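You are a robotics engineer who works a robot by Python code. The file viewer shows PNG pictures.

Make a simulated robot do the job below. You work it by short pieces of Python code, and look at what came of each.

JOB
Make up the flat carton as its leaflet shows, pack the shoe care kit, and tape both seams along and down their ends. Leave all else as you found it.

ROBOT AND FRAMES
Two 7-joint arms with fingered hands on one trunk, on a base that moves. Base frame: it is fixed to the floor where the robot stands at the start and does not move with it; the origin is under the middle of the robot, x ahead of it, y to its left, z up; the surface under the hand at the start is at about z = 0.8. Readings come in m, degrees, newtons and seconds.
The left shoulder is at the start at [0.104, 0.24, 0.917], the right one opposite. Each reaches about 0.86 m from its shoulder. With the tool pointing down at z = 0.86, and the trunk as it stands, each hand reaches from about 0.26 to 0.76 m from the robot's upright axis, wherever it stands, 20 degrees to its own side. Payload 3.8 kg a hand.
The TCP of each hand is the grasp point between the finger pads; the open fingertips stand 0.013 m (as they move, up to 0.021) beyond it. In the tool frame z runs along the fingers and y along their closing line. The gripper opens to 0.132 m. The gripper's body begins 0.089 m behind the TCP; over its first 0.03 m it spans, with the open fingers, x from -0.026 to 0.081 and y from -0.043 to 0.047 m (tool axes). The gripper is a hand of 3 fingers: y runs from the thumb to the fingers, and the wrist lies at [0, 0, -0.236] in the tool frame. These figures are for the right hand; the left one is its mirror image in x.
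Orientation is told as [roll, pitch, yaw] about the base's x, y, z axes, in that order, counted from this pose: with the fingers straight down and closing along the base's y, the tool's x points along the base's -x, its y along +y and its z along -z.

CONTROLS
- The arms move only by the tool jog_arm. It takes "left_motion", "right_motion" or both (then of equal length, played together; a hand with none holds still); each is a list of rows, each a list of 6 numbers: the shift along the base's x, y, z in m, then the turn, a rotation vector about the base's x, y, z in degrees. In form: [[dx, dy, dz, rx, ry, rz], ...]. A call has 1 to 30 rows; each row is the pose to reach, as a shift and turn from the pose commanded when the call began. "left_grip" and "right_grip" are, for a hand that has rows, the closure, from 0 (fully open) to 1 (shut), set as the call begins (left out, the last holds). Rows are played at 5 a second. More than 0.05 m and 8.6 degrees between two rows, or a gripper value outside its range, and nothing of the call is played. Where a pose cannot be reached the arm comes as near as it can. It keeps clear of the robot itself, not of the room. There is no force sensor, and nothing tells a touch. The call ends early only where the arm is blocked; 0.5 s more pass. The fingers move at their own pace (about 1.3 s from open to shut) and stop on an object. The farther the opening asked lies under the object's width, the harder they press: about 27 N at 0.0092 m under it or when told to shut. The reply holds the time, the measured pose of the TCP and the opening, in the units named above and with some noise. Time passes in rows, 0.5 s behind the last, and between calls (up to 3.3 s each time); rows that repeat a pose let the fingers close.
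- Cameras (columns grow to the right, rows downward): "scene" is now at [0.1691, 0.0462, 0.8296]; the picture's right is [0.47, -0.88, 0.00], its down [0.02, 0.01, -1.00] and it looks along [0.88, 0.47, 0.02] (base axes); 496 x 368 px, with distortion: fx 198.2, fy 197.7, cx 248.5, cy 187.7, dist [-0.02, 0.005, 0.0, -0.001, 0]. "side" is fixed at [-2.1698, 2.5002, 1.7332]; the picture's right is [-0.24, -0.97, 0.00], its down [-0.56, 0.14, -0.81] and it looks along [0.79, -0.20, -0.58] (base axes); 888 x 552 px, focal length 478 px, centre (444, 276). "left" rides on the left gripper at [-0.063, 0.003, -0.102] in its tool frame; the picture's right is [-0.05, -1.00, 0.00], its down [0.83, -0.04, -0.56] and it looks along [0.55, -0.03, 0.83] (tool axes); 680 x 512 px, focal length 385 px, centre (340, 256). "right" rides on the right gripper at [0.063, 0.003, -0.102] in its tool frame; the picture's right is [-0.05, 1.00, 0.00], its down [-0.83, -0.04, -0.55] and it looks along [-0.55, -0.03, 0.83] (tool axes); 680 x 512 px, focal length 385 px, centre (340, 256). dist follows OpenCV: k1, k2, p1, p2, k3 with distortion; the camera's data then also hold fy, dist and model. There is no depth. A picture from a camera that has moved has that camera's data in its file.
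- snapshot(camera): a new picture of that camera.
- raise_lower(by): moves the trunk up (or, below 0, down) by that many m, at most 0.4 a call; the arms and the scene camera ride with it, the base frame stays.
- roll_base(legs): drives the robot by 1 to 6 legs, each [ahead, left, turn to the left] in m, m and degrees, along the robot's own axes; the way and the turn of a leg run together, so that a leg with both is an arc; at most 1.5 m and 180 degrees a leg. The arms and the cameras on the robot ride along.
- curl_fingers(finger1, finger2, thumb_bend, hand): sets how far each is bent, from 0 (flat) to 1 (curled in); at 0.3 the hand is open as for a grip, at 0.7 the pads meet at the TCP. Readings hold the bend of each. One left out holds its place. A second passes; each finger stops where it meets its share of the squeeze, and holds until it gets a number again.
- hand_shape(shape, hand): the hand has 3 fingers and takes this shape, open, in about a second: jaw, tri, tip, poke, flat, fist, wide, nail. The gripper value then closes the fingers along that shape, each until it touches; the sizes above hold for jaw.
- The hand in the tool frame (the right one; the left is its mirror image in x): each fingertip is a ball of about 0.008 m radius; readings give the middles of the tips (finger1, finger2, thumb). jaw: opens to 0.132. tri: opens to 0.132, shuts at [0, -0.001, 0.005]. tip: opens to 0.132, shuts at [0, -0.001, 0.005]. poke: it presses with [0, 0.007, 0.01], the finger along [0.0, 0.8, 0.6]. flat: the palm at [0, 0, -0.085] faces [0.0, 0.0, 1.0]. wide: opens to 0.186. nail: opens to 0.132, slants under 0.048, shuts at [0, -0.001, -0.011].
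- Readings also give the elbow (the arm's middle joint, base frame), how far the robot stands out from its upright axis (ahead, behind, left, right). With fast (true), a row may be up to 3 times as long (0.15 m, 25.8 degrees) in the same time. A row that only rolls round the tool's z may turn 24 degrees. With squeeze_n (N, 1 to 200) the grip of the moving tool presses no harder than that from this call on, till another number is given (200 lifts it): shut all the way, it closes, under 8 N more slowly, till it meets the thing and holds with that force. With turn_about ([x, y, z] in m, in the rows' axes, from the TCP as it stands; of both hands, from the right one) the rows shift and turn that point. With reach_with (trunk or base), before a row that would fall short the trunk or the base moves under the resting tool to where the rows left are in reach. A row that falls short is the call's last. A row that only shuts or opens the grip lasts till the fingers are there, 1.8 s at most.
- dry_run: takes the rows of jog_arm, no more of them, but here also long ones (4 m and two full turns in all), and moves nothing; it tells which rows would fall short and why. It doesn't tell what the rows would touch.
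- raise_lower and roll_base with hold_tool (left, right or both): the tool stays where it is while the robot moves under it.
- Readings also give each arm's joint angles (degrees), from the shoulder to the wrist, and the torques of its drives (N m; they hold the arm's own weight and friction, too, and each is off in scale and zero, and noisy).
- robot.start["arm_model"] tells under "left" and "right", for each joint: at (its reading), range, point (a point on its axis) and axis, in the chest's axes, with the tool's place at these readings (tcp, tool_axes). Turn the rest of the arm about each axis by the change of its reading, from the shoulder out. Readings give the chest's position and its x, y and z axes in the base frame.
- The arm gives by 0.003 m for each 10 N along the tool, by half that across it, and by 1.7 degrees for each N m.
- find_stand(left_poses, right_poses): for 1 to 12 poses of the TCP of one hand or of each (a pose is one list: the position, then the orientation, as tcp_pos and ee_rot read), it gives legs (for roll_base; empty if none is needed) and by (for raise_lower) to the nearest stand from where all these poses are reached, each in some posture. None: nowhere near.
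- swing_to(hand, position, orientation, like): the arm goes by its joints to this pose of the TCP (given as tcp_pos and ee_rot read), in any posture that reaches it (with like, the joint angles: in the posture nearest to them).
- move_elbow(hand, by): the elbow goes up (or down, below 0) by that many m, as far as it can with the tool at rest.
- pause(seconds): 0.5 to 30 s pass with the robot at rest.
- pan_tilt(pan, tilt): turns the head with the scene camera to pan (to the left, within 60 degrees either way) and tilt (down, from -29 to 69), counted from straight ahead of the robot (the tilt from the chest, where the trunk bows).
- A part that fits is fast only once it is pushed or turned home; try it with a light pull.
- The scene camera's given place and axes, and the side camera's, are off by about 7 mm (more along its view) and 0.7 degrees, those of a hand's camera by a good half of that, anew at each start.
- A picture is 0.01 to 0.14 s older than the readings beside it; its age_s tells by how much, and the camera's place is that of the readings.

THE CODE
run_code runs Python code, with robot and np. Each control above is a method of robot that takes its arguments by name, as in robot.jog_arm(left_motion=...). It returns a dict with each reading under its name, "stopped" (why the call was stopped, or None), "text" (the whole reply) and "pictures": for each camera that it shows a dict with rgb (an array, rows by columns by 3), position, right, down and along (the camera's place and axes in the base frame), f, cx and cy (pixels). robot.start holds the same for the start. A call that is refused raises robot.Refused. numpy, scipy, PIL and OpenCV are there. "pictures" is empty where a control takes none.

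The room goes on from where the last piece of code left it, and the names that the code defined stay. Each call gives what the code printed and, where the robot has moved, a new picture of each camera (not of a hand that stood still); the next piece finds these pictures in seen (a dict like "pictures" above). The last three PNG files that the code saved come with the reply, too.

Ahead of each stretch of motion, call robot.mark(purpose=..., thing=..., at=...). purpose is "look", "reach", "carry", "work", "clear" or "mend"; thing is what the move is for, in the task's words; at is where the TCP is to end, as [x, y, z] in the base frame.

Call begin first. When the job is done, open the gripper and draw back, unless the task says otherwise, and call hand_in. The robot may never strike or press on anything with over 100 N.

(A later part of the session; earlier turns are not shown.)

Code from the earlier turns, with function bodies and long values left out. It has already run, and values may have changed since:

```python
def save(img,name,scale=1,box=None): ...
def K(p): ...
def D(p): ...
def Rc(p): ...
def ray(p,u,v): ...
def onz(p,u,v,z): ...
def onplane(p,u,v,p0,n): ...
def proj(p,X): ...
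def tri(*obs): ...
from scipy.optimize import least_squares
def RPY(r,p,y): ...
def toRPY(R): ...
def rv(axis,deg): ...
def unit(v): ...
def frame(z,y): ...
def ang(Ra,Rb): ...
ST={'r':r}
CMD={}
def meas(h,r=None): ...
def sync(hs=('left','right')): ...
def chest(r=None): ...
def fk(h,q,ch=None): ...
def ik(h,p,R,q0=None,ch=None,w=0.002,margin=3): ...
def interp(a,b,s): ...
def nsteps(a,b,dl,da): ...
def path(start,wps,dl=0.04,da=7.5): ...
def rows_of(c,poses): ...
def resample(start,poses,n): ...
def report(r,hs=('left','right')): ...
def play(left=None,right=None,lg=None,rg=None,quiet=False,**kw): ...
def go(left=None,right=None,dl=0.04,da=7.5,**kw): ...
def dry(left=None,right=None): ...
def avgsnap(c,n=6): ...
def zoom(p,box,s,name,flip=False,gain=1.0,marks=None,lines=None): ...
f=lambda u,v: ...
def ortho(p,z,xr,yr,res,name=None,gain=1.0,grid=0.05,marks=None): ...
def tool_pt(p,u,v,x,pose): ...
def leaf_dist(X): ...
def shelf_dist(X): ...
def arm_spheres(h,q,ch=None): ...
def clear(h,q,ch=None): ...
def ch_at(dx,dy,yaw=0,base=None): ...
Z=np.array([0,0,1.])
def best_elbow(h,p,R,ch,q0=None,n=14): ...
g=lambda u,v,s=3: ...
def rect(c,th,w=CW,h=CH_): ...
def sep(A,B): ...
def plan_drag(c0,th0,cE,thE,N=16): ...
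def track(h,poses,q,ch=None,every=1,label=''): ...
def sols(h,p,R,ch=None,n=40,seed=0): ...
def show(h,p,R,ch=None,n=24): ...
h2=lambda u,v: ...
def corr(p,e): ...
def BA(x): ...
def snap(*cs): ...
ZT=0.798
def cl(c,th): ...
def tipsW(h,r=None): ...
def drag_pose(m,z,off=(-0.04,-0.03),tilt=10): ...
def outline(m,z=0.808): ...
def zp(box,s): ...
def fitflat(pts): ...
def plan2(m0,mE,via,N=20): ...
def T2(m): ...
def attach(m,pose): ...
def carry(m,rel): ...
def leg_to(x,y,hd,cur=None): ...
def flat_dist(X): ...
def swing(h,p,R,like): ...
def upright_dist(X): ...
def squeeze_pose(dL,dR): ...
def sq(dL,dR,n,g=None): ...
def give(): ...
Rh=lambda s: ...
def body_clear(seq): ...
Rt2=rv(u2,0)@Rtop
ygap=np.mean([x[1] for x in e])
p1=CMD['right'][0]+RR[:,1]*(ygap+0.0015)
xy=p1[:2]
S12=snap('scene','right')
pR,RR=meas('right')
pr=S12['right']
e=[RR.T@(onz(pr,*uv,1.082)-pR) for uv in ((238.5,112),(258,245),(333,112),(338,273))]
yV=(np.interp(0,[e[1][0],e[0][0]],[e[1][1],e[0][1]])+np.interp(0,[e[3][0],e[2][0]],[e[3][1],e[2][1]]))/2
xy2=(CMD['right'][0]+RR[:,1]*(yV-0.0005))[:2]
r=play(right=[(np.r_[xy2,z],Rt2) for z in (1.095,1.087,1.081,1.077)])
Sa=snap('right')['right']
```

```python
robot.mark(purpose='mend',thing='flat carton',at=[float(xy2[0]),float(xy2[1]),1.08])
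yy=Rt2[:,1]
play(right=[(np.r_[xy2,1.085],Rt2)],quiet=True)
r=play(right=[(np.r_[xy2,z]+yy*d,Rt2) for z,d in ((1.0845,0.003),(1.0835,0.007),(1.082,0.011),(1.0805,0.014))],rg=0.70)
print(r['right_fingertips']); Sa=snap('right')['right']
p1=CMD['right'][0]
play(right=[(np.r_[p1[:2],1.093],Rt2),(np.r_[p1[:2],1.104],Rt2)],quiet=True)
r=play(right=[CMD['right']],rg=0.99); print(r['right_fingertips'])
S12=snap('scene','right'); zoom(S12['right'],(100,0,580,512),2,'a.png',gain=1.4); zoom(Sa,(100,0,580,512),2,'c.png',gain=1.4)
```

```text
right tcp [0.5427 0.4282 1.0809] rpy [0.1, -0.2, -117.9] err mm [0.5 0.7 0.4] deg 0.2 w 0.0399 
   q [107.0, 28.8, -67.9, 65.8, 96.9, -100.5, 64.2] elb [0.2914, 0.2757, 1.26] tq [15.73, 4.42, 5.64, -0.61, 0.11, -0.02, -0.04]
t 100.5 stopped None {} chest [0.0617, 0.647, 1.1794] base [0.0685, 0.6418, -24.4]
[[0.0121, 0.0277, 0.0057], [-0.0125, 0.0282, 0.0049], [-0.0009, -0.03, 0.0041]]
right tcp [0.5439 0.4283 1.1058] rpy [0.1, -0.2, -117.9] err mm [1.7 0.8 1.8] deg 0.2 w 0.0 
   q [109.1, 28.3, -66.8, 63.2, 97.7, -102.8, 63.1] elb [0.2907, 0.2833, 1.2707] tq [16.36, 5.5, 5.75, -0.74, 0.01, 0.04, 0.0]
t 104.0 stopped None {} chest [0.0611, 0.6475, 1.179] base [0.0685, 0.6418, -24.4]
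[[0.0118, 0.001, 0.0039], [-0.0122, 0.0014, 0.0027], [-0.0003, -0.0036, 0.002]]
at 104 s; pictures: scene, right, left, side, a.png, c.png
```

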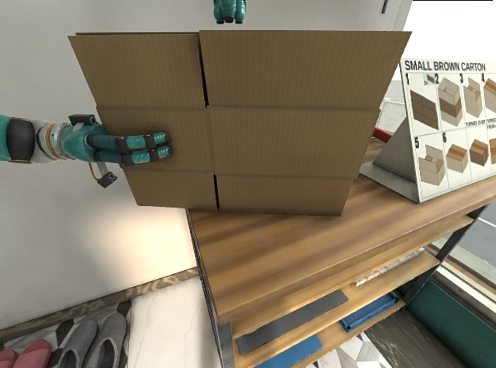

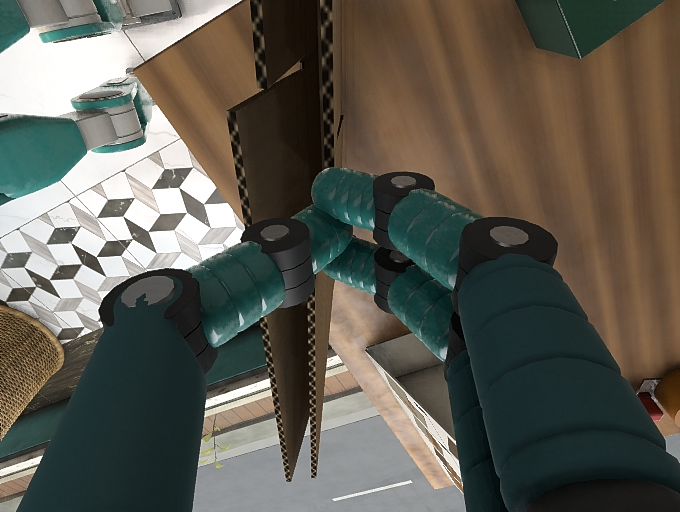

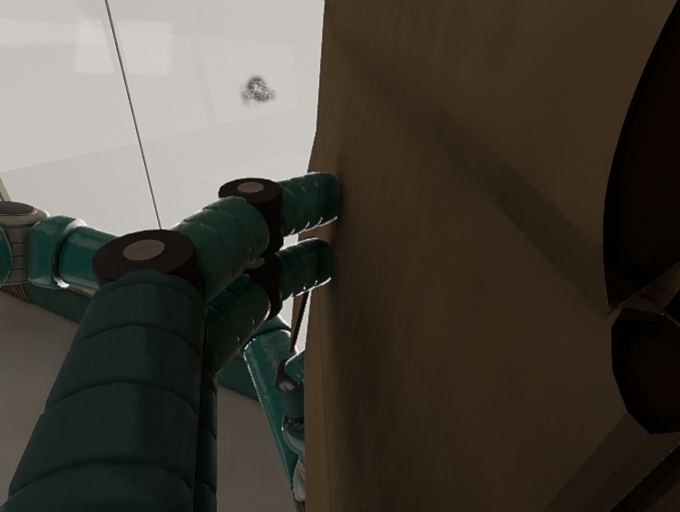

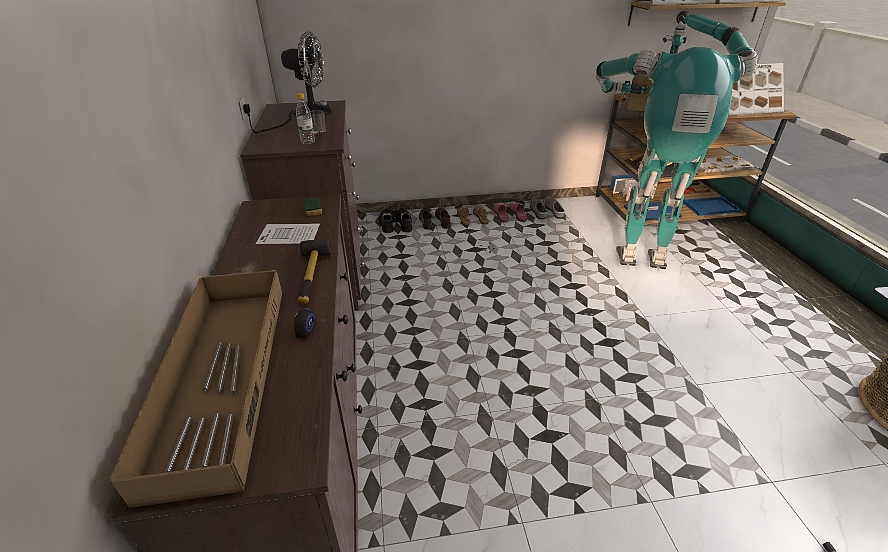

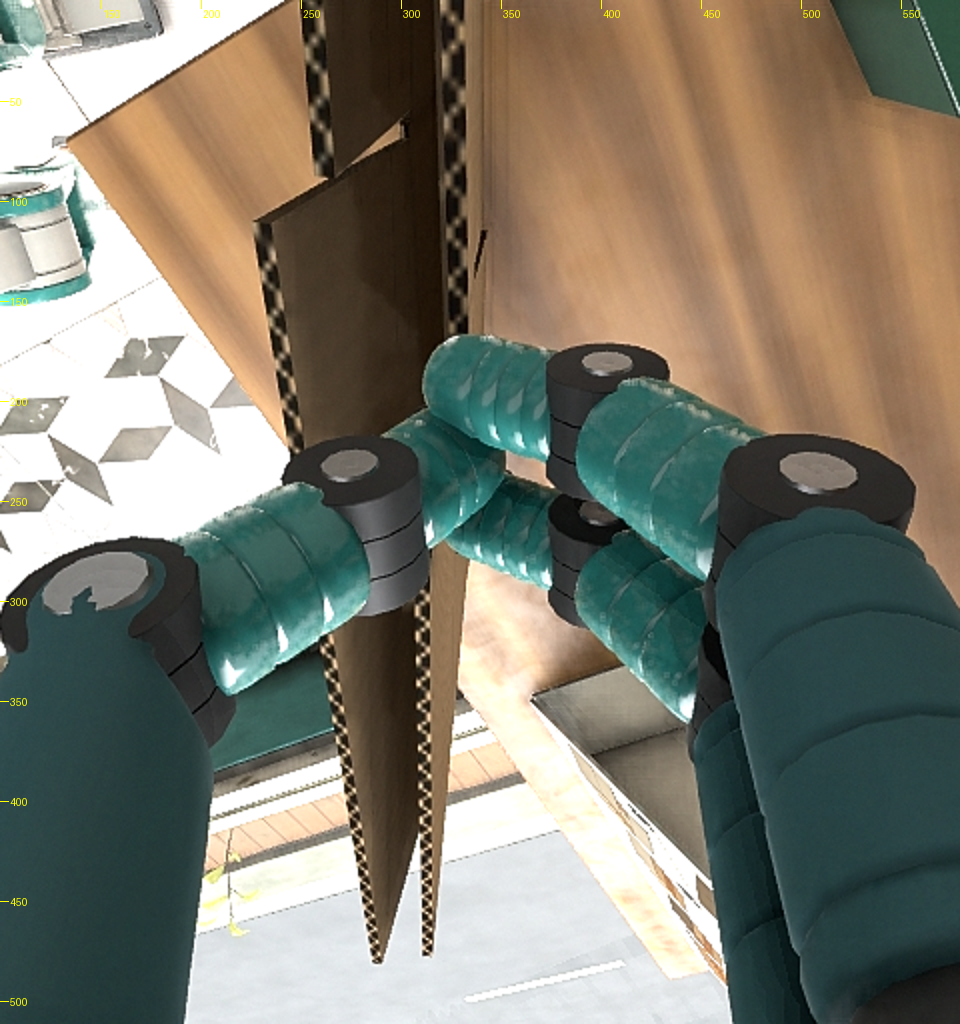

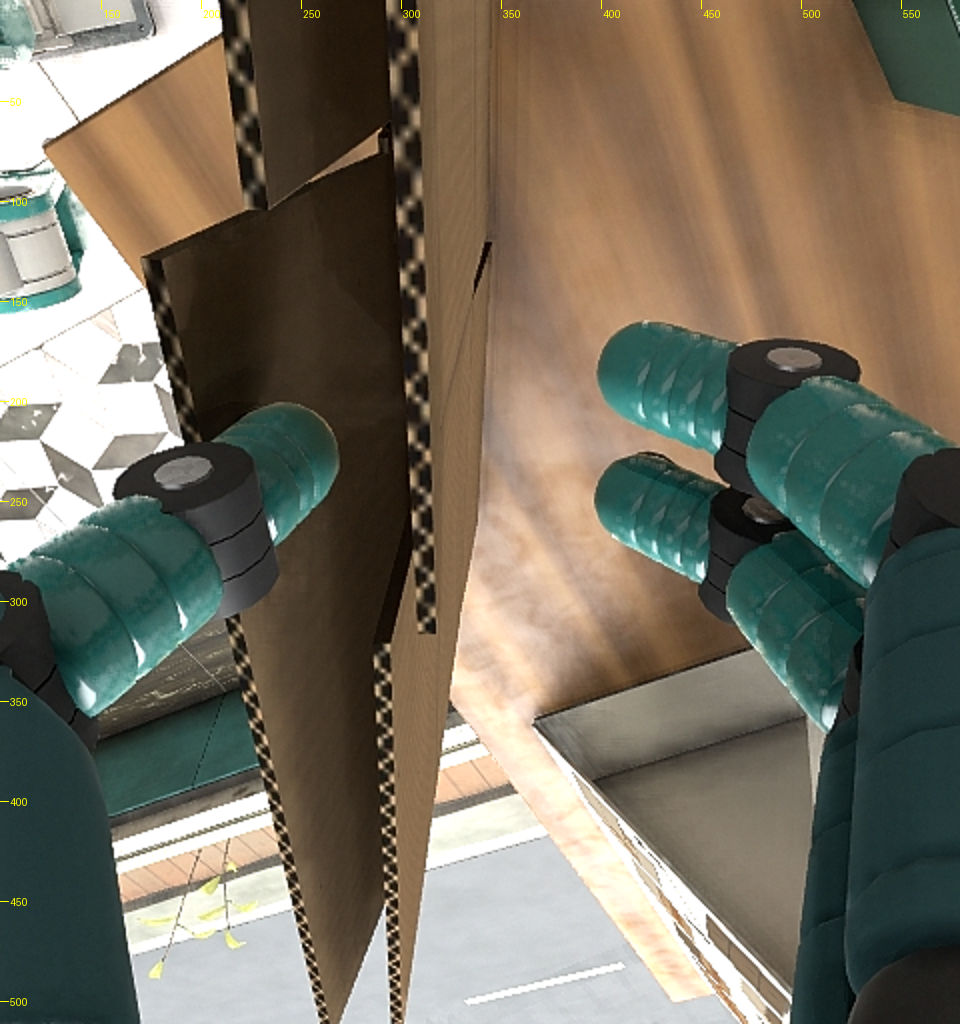

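```python
pR,RR=meas('right'); pr=S12['right']
e=[RR.T@(onz(pr,*uv,1.081)-pR) for uv in ((231,111),(246,220),(326,111),(328,165))]; print(np.round(e,4))
yV=(e[1][1]+e[3][1])/2; xy2=(pR+RR[:,1]*(yV+0.0005))[:2]
robot.mark(purpose='work',thing='flat carton',at=[float(xy2[0]),float(xy2[1]),1.062])
r=play(right=[(np.r_[xy2,z],Rt2) for z in (1.102,1.095,1.087,1.080)])
print(r['right_fingertips']); Sa=snap('right')['right']; zoom(Sa,(100,0,580,512),2,'c.png',gain=1.4)
if meas('right')[0][2]<1.0855:
    r=play(right=[(np.r_[xy2,z]+yy*d,Rt2) for z,d in ((1.078,0.001),(1.074,0.003),(1.069,0.006),(1.065,0.008),(1.062,0.009))],left=[CMD['left']]*5,rg=0.55,lg=0.62)
    print(r['right_fingertips'])
    S12=snap('scene','right'); zoom(S12['right'],(100,0,580,512),2,'a.png',gain=1.4)
```

```text
[[ 0.0334 -0.0316  0.0246]
 [-0.0053 -0.0343  0.0248]
 [ 0.0319 -0.0019  0.0247]
 [ 0.0142 -0.0025  0.0247]]
right tcp [0.5292 0.4381 1.0821] rpy [0.2, -0.2, -118.0] err mm [1.1 1.4 2.1] deg 0.3 w 0.0 
   q [106.4, 29.7, -66.6, 70.4, 97.0, -101.1, 67.8] elb [0.2852, 0.2732, 1.2594] tq [14.96, 4.66, 5.33, -0.89, -0.09, 0.1, 0.0]
t 105.1 stopped None {} chest [0.0608, 0.6476, 1.179] base [0.0685, 0.6418, -24.4]
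[[0.0123, -0.0003, 0.0034], [-0.0119, 0.0, 0.0028], [0.0005, -0.0023, 0.0006]]
left tcp [0.5936 0.5278 0.9392] rpy [148.3, 89.9, -149.6] err mm [-0.8  0.1 -0.8] deg 0.1 w 0.0537 
   q [68.9, 49.9, -85.9, 56.7, 11.6, 75.1, -32.0] elb [0.5043, 0.8971, 1.0914] tq [21.44, 4.99, 7.9, 0.81, 0.49, 0.36, 0.09]
right tcp [0.5361 0.4332 1.0652] rpy [0.2, -0.1, -117.9] err mm [0.1 0.7 3.2] deg 0.2 w 0.043 
   q [104.8, 29.1, -67.3, 69.3, 95.4, -99.6, 66.5] elb [0.2893, 0.273, 1.2504] tq [14.99, 4.79, 5.1, -0.77, -0.01, -0.12, -0.04]
t 106.6 stopped None {} chest [0.0615, 0.6474, 1.1788] base [0.0685, 0.6419, -24.4]
[[0.0121, 0.0262, 0.0035], [-0.012, 0.0289, 0.0034], [-0.0002, -0.0205, -0.0005]]
at 107 s; pictures: scene, right, left, side, c.png, a.png
```

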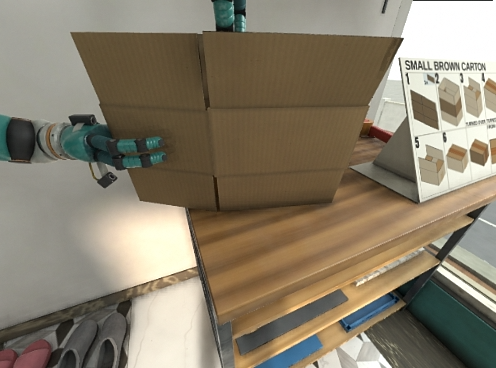

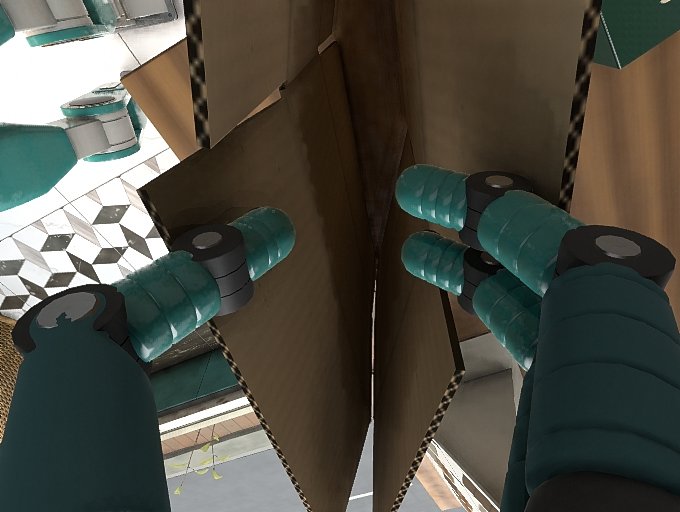

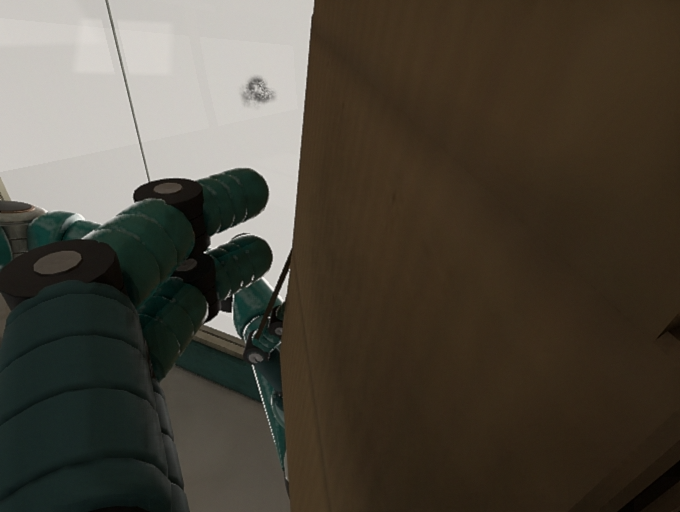

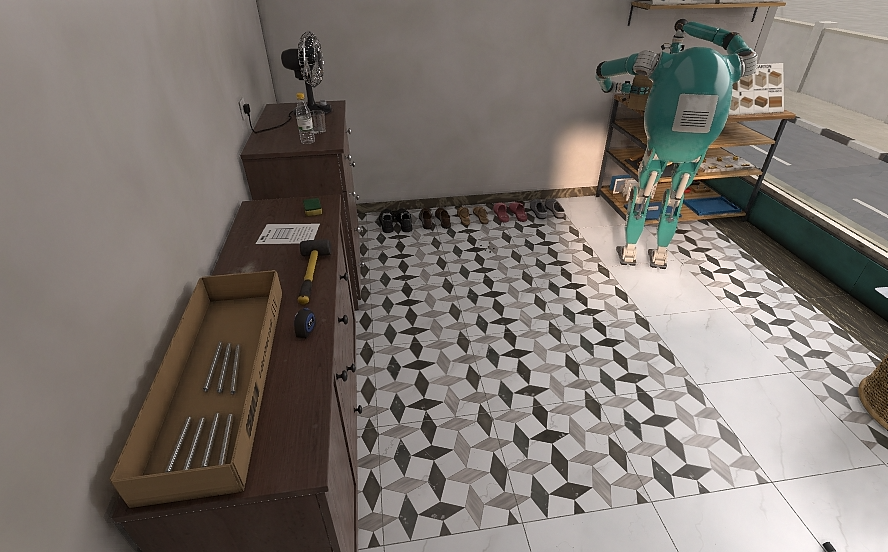

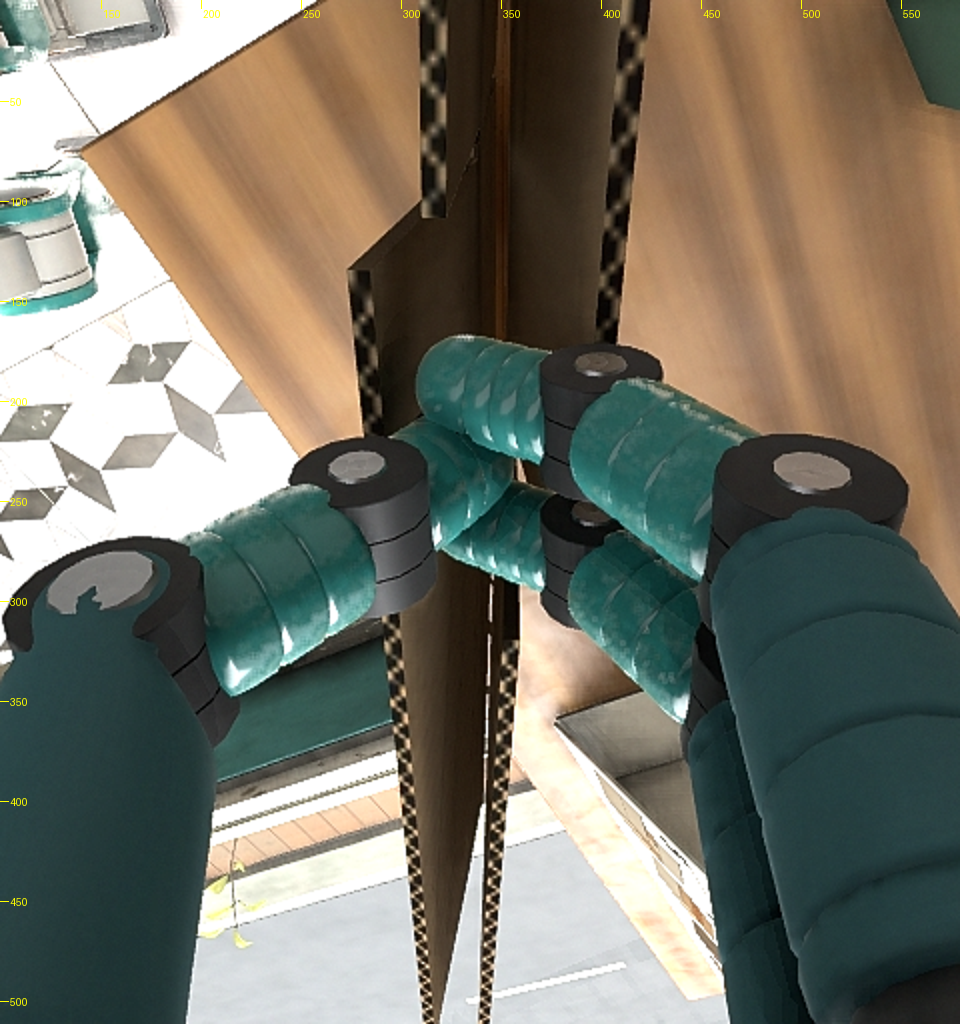

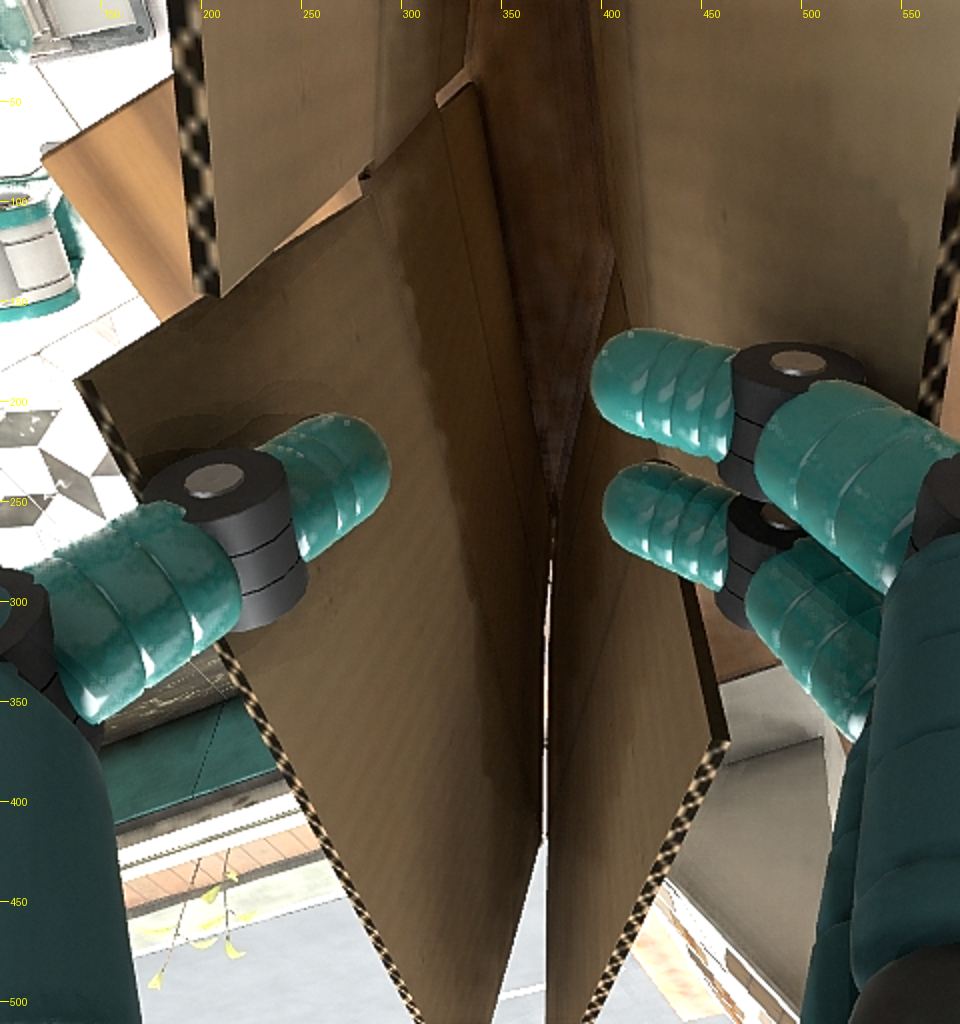

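```python
S12=snap('scene','right'); r=robot.snapshot(camera='left'); print(r['right_fingertips'],r['left_fingertips'],r['right_tcp_pos'])
p1=CMD['right'][0]
r=play(right=[(p1+[0,0,-d]+yy*e_,Rt2) for d,e_ in ((0.0,0.001),(0.002,0.002),(0.006,0.003),(0.012,0.004),(0.018,0.005),(0.022,0.005))],left=[CMD['left']]*6,rg=0.3,lg=0.1)
print(r['right_fingertips'])
S13=snap('scene','right'); zoom(S13['right'],(0,0,680,512),1.6,'a.png',gain=1.4); zoom(S13['scene'],(0,0,496,260),2.5,'b.png')
```

```text
Traceback (most recent call last):
  File "code52", line 2, in <module>
    S12=snap('scene','right'); r=robot.snapshot(camera='left'); print(r['right_fingertips'],r['left_fingertips'],r['right_tcp_pos'])
                                                                      ~^^^^^^^^^^^^^^^^^^^^
KeyError: 'right_fingertips'
at 107 s; pictures: none, as the robot has not moved
```

```python
p1=CMD['right'][0]
r=play(right=[(p1+[0,0,-d]+yy*e_,Rt2) for d,e_ in ((0.0,0.001),(0.002,0.002),(0.006,0.003),(0.012,0.004),(0.018,0.005),(0.022,0.005))],left=[CMD['left']]*6,rg=0.3,lg=0.1)
print(r['right_fingertips'])
S13=snap('scene','right'); zoom(S13['right'],(0,0,680,512),1.6,'a.png',gain=1.4); zoom(S13['scene'],(0,0,496,260),2.5,'b.png')
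```

```text
left tcp [0.5951 0.5281 0.9401] rpy [-132.9, 89.9, -70.9] err mm [0.7 0.4 0.1] deg 0.1 w 0.1202 
   q [68.8, 49.9, -85.9, 56.6, 11.6, 75.1, -32.0] elb [0.5043, 0.8971, 1.0914] tq [20.85, 4.19, 7.81, 0.18, 0.58, 0.43, 0.06]
right tcp [0.539  0.4297 1.0407] rpy [0.0, -0.2, -118.0] err mm [-1.4 -0.4  0.7] deg 0.2 w 0.0846 
   q [103.4, 28.8, -69.5, 69.2, 95.1, -97.0, 66.0] elb [0.291, 0.2715, 1.2415] tq [15.93, 5.51, 6.5, -0.53, 0.02, 0.13, -0.01]
t 109.2 stopped None {} chest [0.0611, 0.6475, 1.179] base [0.0685, 0.6419, -24.4]
[[0.012, 0.0486, 0.0055], [-0.012, 0.0461, 0.0055], [0.0002, -0.0449, 0.0048]]
at 109 s; pictures: scene, right, left, side, a.png, b.png
```

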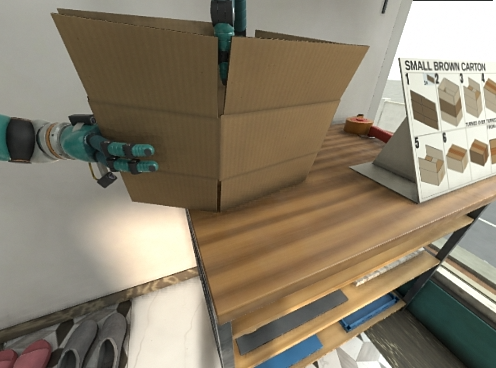

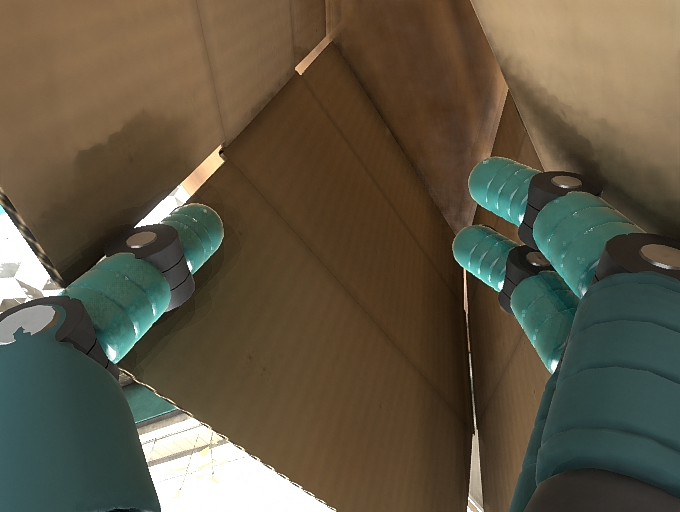

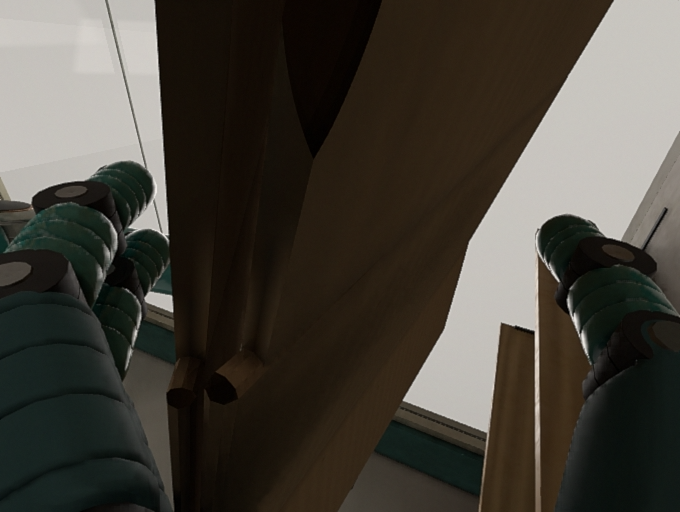

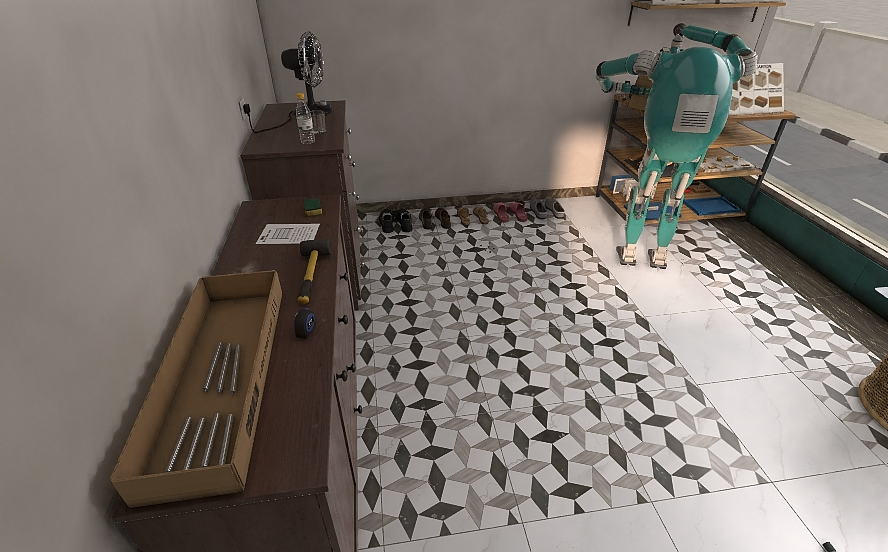

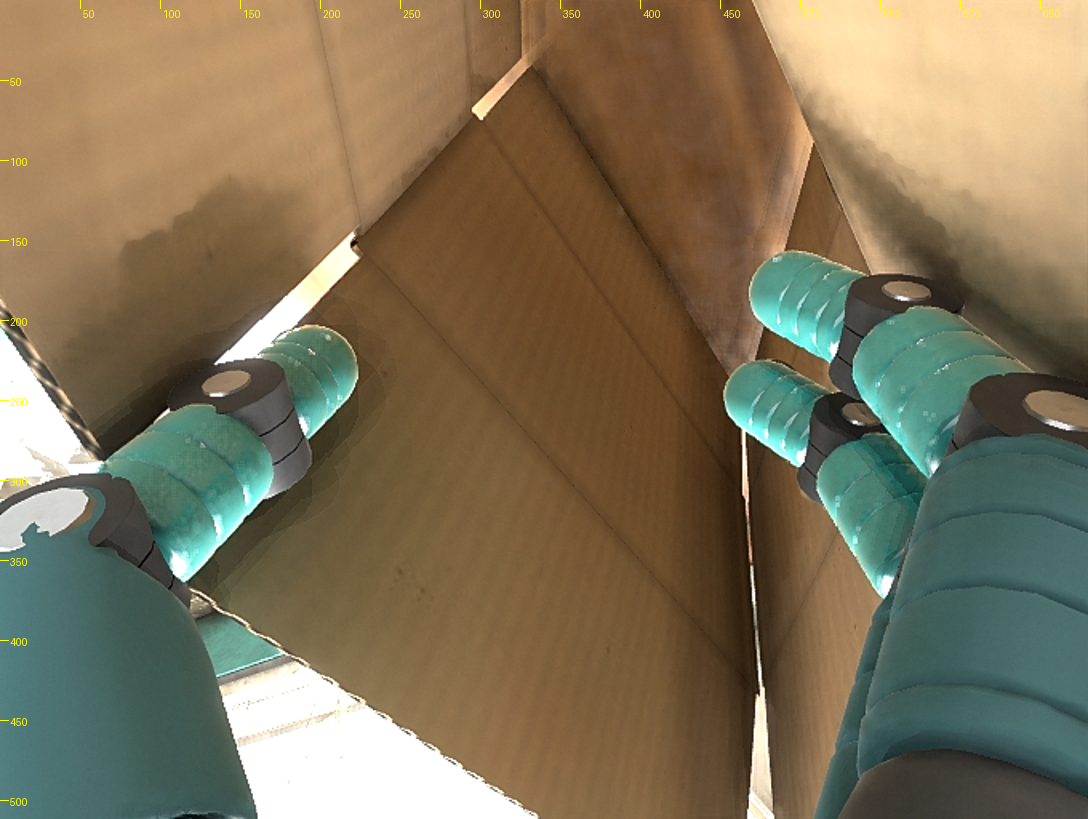

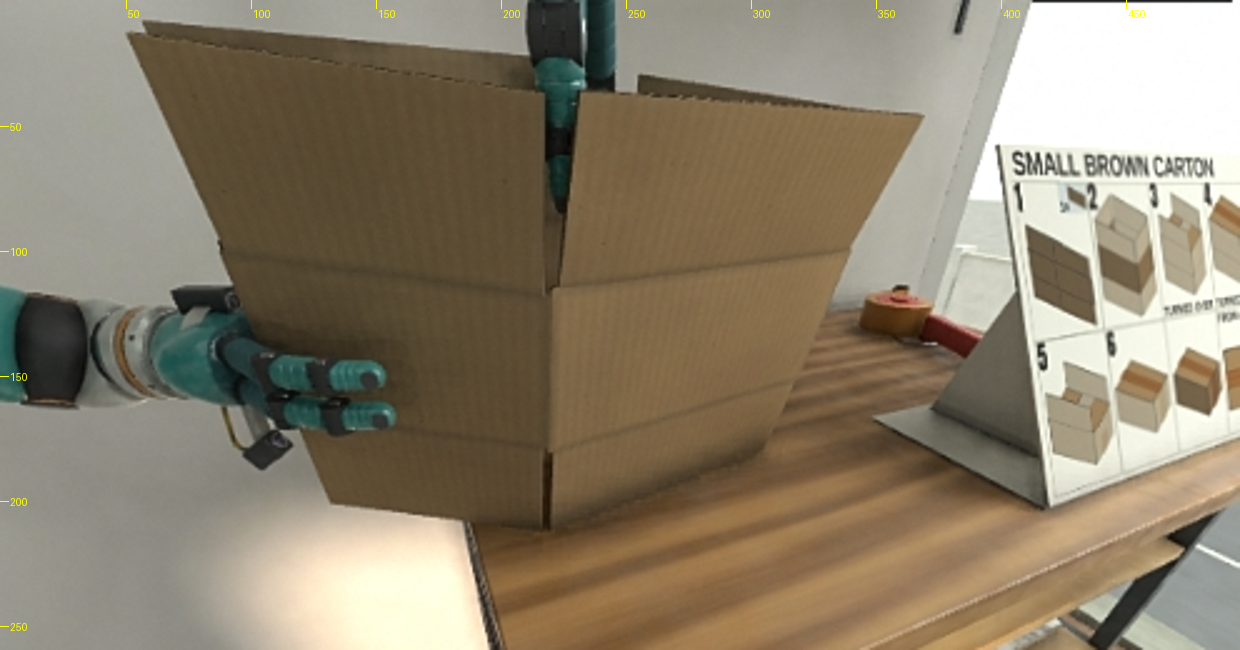

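```python
p1=CMD['right'][0]
robot.mark(purpose='clear',thing='flat carton',at=[float(p1[0]),float(p1[1]),1.11])
r=play(right=[(p1+[0,0,d],Rt2) for d in (0,0.003,0.01,0.02,0.035,0.055,0.075)],rg=0.7)
S13=snap('scene','right','left'); zoom(S13['right'],(0,0,680,512),2,'a.png',gain=1.4); zoom(S13['scene'],(0,0,496,260),3,'b.png')
```

```text
right tcp [0.5414 0.4308 1.115 ] rpy [0.0, -0.1, -117.9] err mm [1.  0.7 0. ] deg 0.1 w 0.0401 
   q [109.9, 28.2, -66.0, 62.7, 97.9, -104.0, 63.1] elb [0.2881, 0.2864, 1.276] tq [16.92, 5.27, 5.59, -1.0, -0.07, -0.04, -0.01]
t 111.3 stopped None {} chest [0.0609, 0.6475, 1.179] base [0.0685, 0.6418, -24.4]
at 111 s; pictures: scene, right, left, side, a.png, b.png
```

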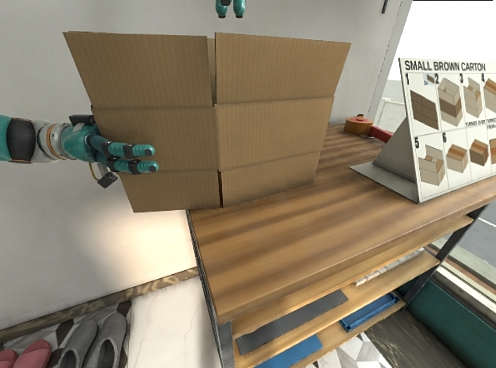

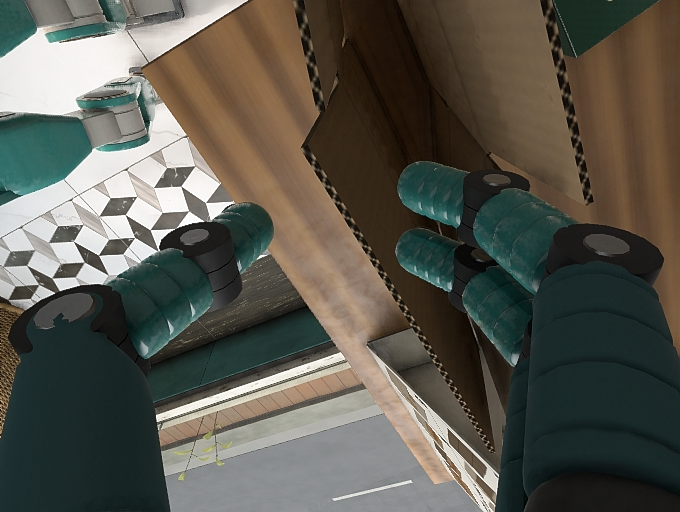

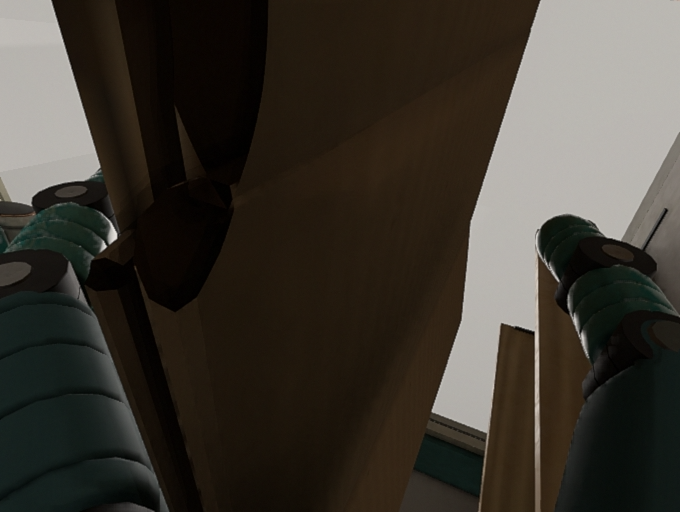

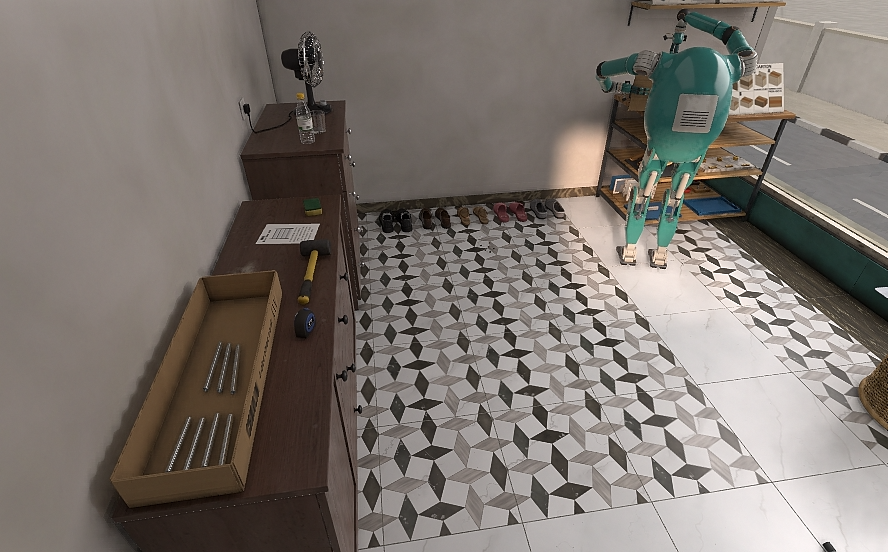

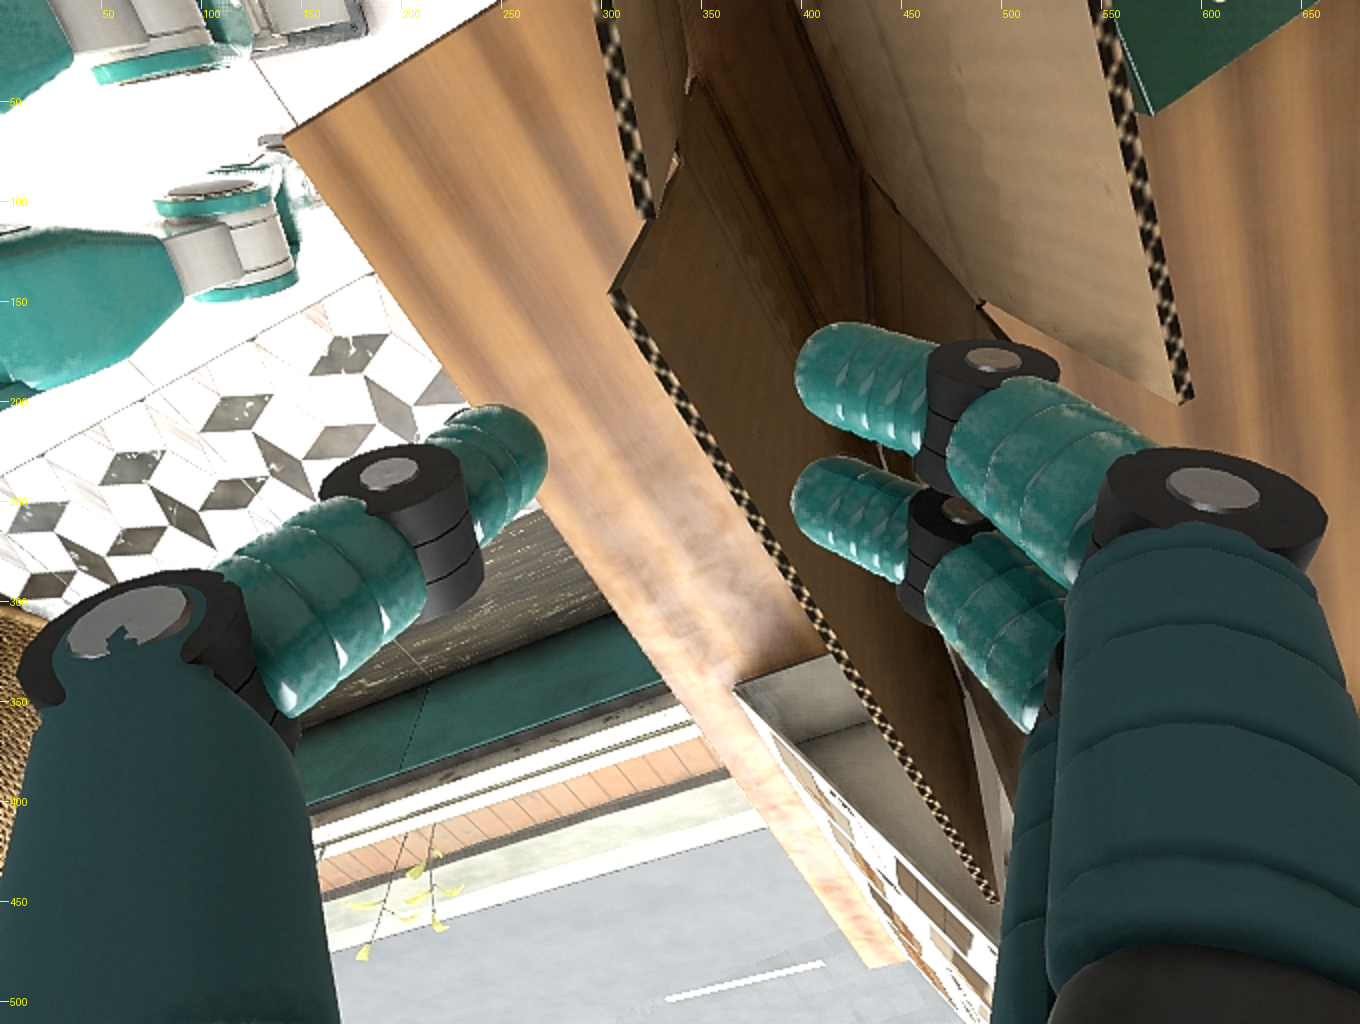

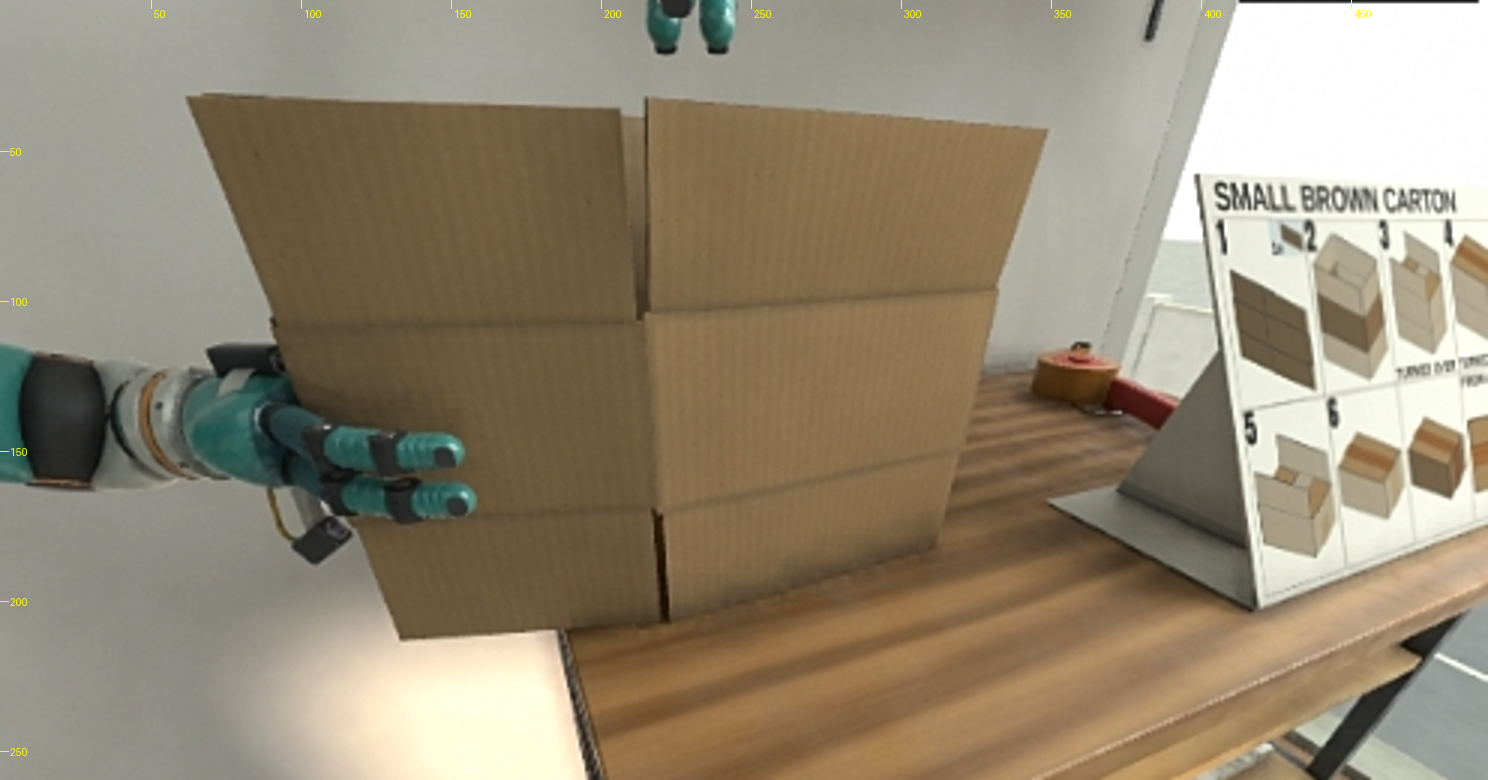

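```python
L_,W_,HL,HS,FLP=0.236,0.167,0.0575,0.0545,0.0845
def dirv(a): return np.array([np.cos(np.radians(a)),np.sin(np.radians(a)),0])
def cmodel(s):
    # s: x,y of near-left corner A, z of wall middle, axis angle, alpha, tilt x, tilt y, flaps top (near,right,far,left) outward, flaps bottom outward
    A=np.array([s['x'],s['y'],s.get('z',ZT+HL+FLP)]); e=dirv(s['ax']); w=-dirv(s['ax']-s['al'])
    C=dict(A=0*e,B=L_*e,C=L_*e+W_*w,D=W_*w); mid=(C['A']+C['C'])/2
    Rt=rv(e,s.get('rx',0))@rv(np.cross(Z,e),s.get('ry',0)); T=lambda X:A+mid+Rt@(X-mid); out={}
    for nm,(a,b) in dict(n=('A','B'),r=('B','C'),f=('C','D'),l=('D','A')).items():
        d=unit(C[b]-C[a]); o=np.cross(d,Z); h=HL if nm in 'nf' else HS
        for lv,sg in (('t',1),('b',-1)):
            th=np.radians(s.get(nm+lv,0)); fd=sg*Z*np.cos(th)+o*np.sin(th)
            out[nm+lv+'h0']=T(C[a]+sg*h*Z+o*0.0015); out[nm+lv+'h1']=T(C[b]+sg*h*Z+o*0.0015)
            out[nm+lv+'e0']=T(C[a]+0.002*d+sg*h*Z+FLP*fd+o*0.0015); out[nm+lv+'e1']=T(C[b]-0.002*d+sg*h*Z+FLP*fd+o*0.0015)
    for k in C: out[k]=T(C[k])
    out['mid']=T(mid); return out
def clines(s):
    M=cmodel(s); Ls=[]
    for nm in 'nrfl':
        for lv in 'tb': Ls.append([M[nm+lv+k] for k in ('h0','e0','e1','h1','h0')])
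        Ls.append([M[nm+'th0'],M[nm+'bh0']])
    return Ls
def cfit(s0,obs,free,prior=None):
    sc={k:(0.003 if k in 'xyz' else 1.0) for k in free}
    def F(x):
        s=dict(s0); s.update({k:x[i]*sc[k] for i,k in enumerate(free)}); M=cmodel(s)
        res=[proj(p,M[n])-np.array(uv) for p,n,uv in obs]
        return np.r_[np.concatenate(res),[(s[k]-v)/sg for k,(v,sg) in (prior or {}).items()]]
    o=least_squares(F,[s0.get(k,ZT+HL+FLP if k=='z' else 0)/sc[k] for k in free],loss='soft_l1'); s=dict(s0); s.update({k:float(o.x[i]*sc[k]) for i,k in enumerate(free)})
    print({k:round(v,4 if k in 'xyz' else 1) for k,v in s.items()},'res',np.round(np.linalg.norm(o.fun[:2*len(obs)].reshape(-1,2),axis=1),1)); return s
ps,pr=S13['scene'],S13['right']
obs=[(pr,'nte0',(306,145)),(ps,'nte0',(215.5,32.5)),(pr,'nte1',(496,451)),(ps,'nte1',(348.5,43)),(pr,'nth0',(338,78)),(ps,'nth0',(215,104)),(ps,'nbh0',(218,169)),(ps,'nth1',(332,96)),(ps,'nbh1',(318.5,150)),(ps,'lth0',(90.5,106.5)),(ps,'nbe0',(222,207)),(ps,'nbe1',(312,182)),(pr,'fth0',(490,151)),(pr,'fte0',(593,200)),(pr,'lte1',(323,108)),(ps,'lte1',(206.5,36)),(ps,'lte0',(62,32)),(ps,'lbe0',(133,212.5))]
CS=cfit(dict(x=0.56,y=0.455,ax=-91,al=22),obs,['x','y','z','ax','al','rx','ry','nt','ft','lt','nb','lb'])
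M=cmodel(CS); print({k:M[k] for k in 'ABCD'}); pl_,Rl_=meas('left'); print(Rl_.T@(M['D']-pl_))
zoom(pr,(0,0,680,512),1.6,'a.png',gain=1.4,lines=clines(CS)); zoom(ps,(0,0,496,260),2.5,'b.png',lines=clines(CS))
```

```text
{'x': 0.5582, 'y': 0.4517, 'ax': -91.0, 'al': 18.8, 'z': 0.9411, 'rx': 1.5, 'ry': -0.4, 'nt': 8.6, 'ft': 11.5, 'lt': 1.9, 'nb': -2.1, 'lb': -1.7} res [1.  2.6 1.6 1.  1.3 1.4 3.4 0.9 1.  2.1 0.7 1.6 0.5 0.6 6.9 1.1 0.6 2.4]
{'A': array([0.5582, 0.4517, 0.9401]), 'B': array([0.5539, 0.2157, 0.9416]), 'C': array([0.6105, 0.3729, 0.942 ]), 'D': array([0.6148, 0.6088, 0.9406])}
[ 0.0008  0.0203 -0.081 ]
at 111 s; pictures: a.png, b.png
```

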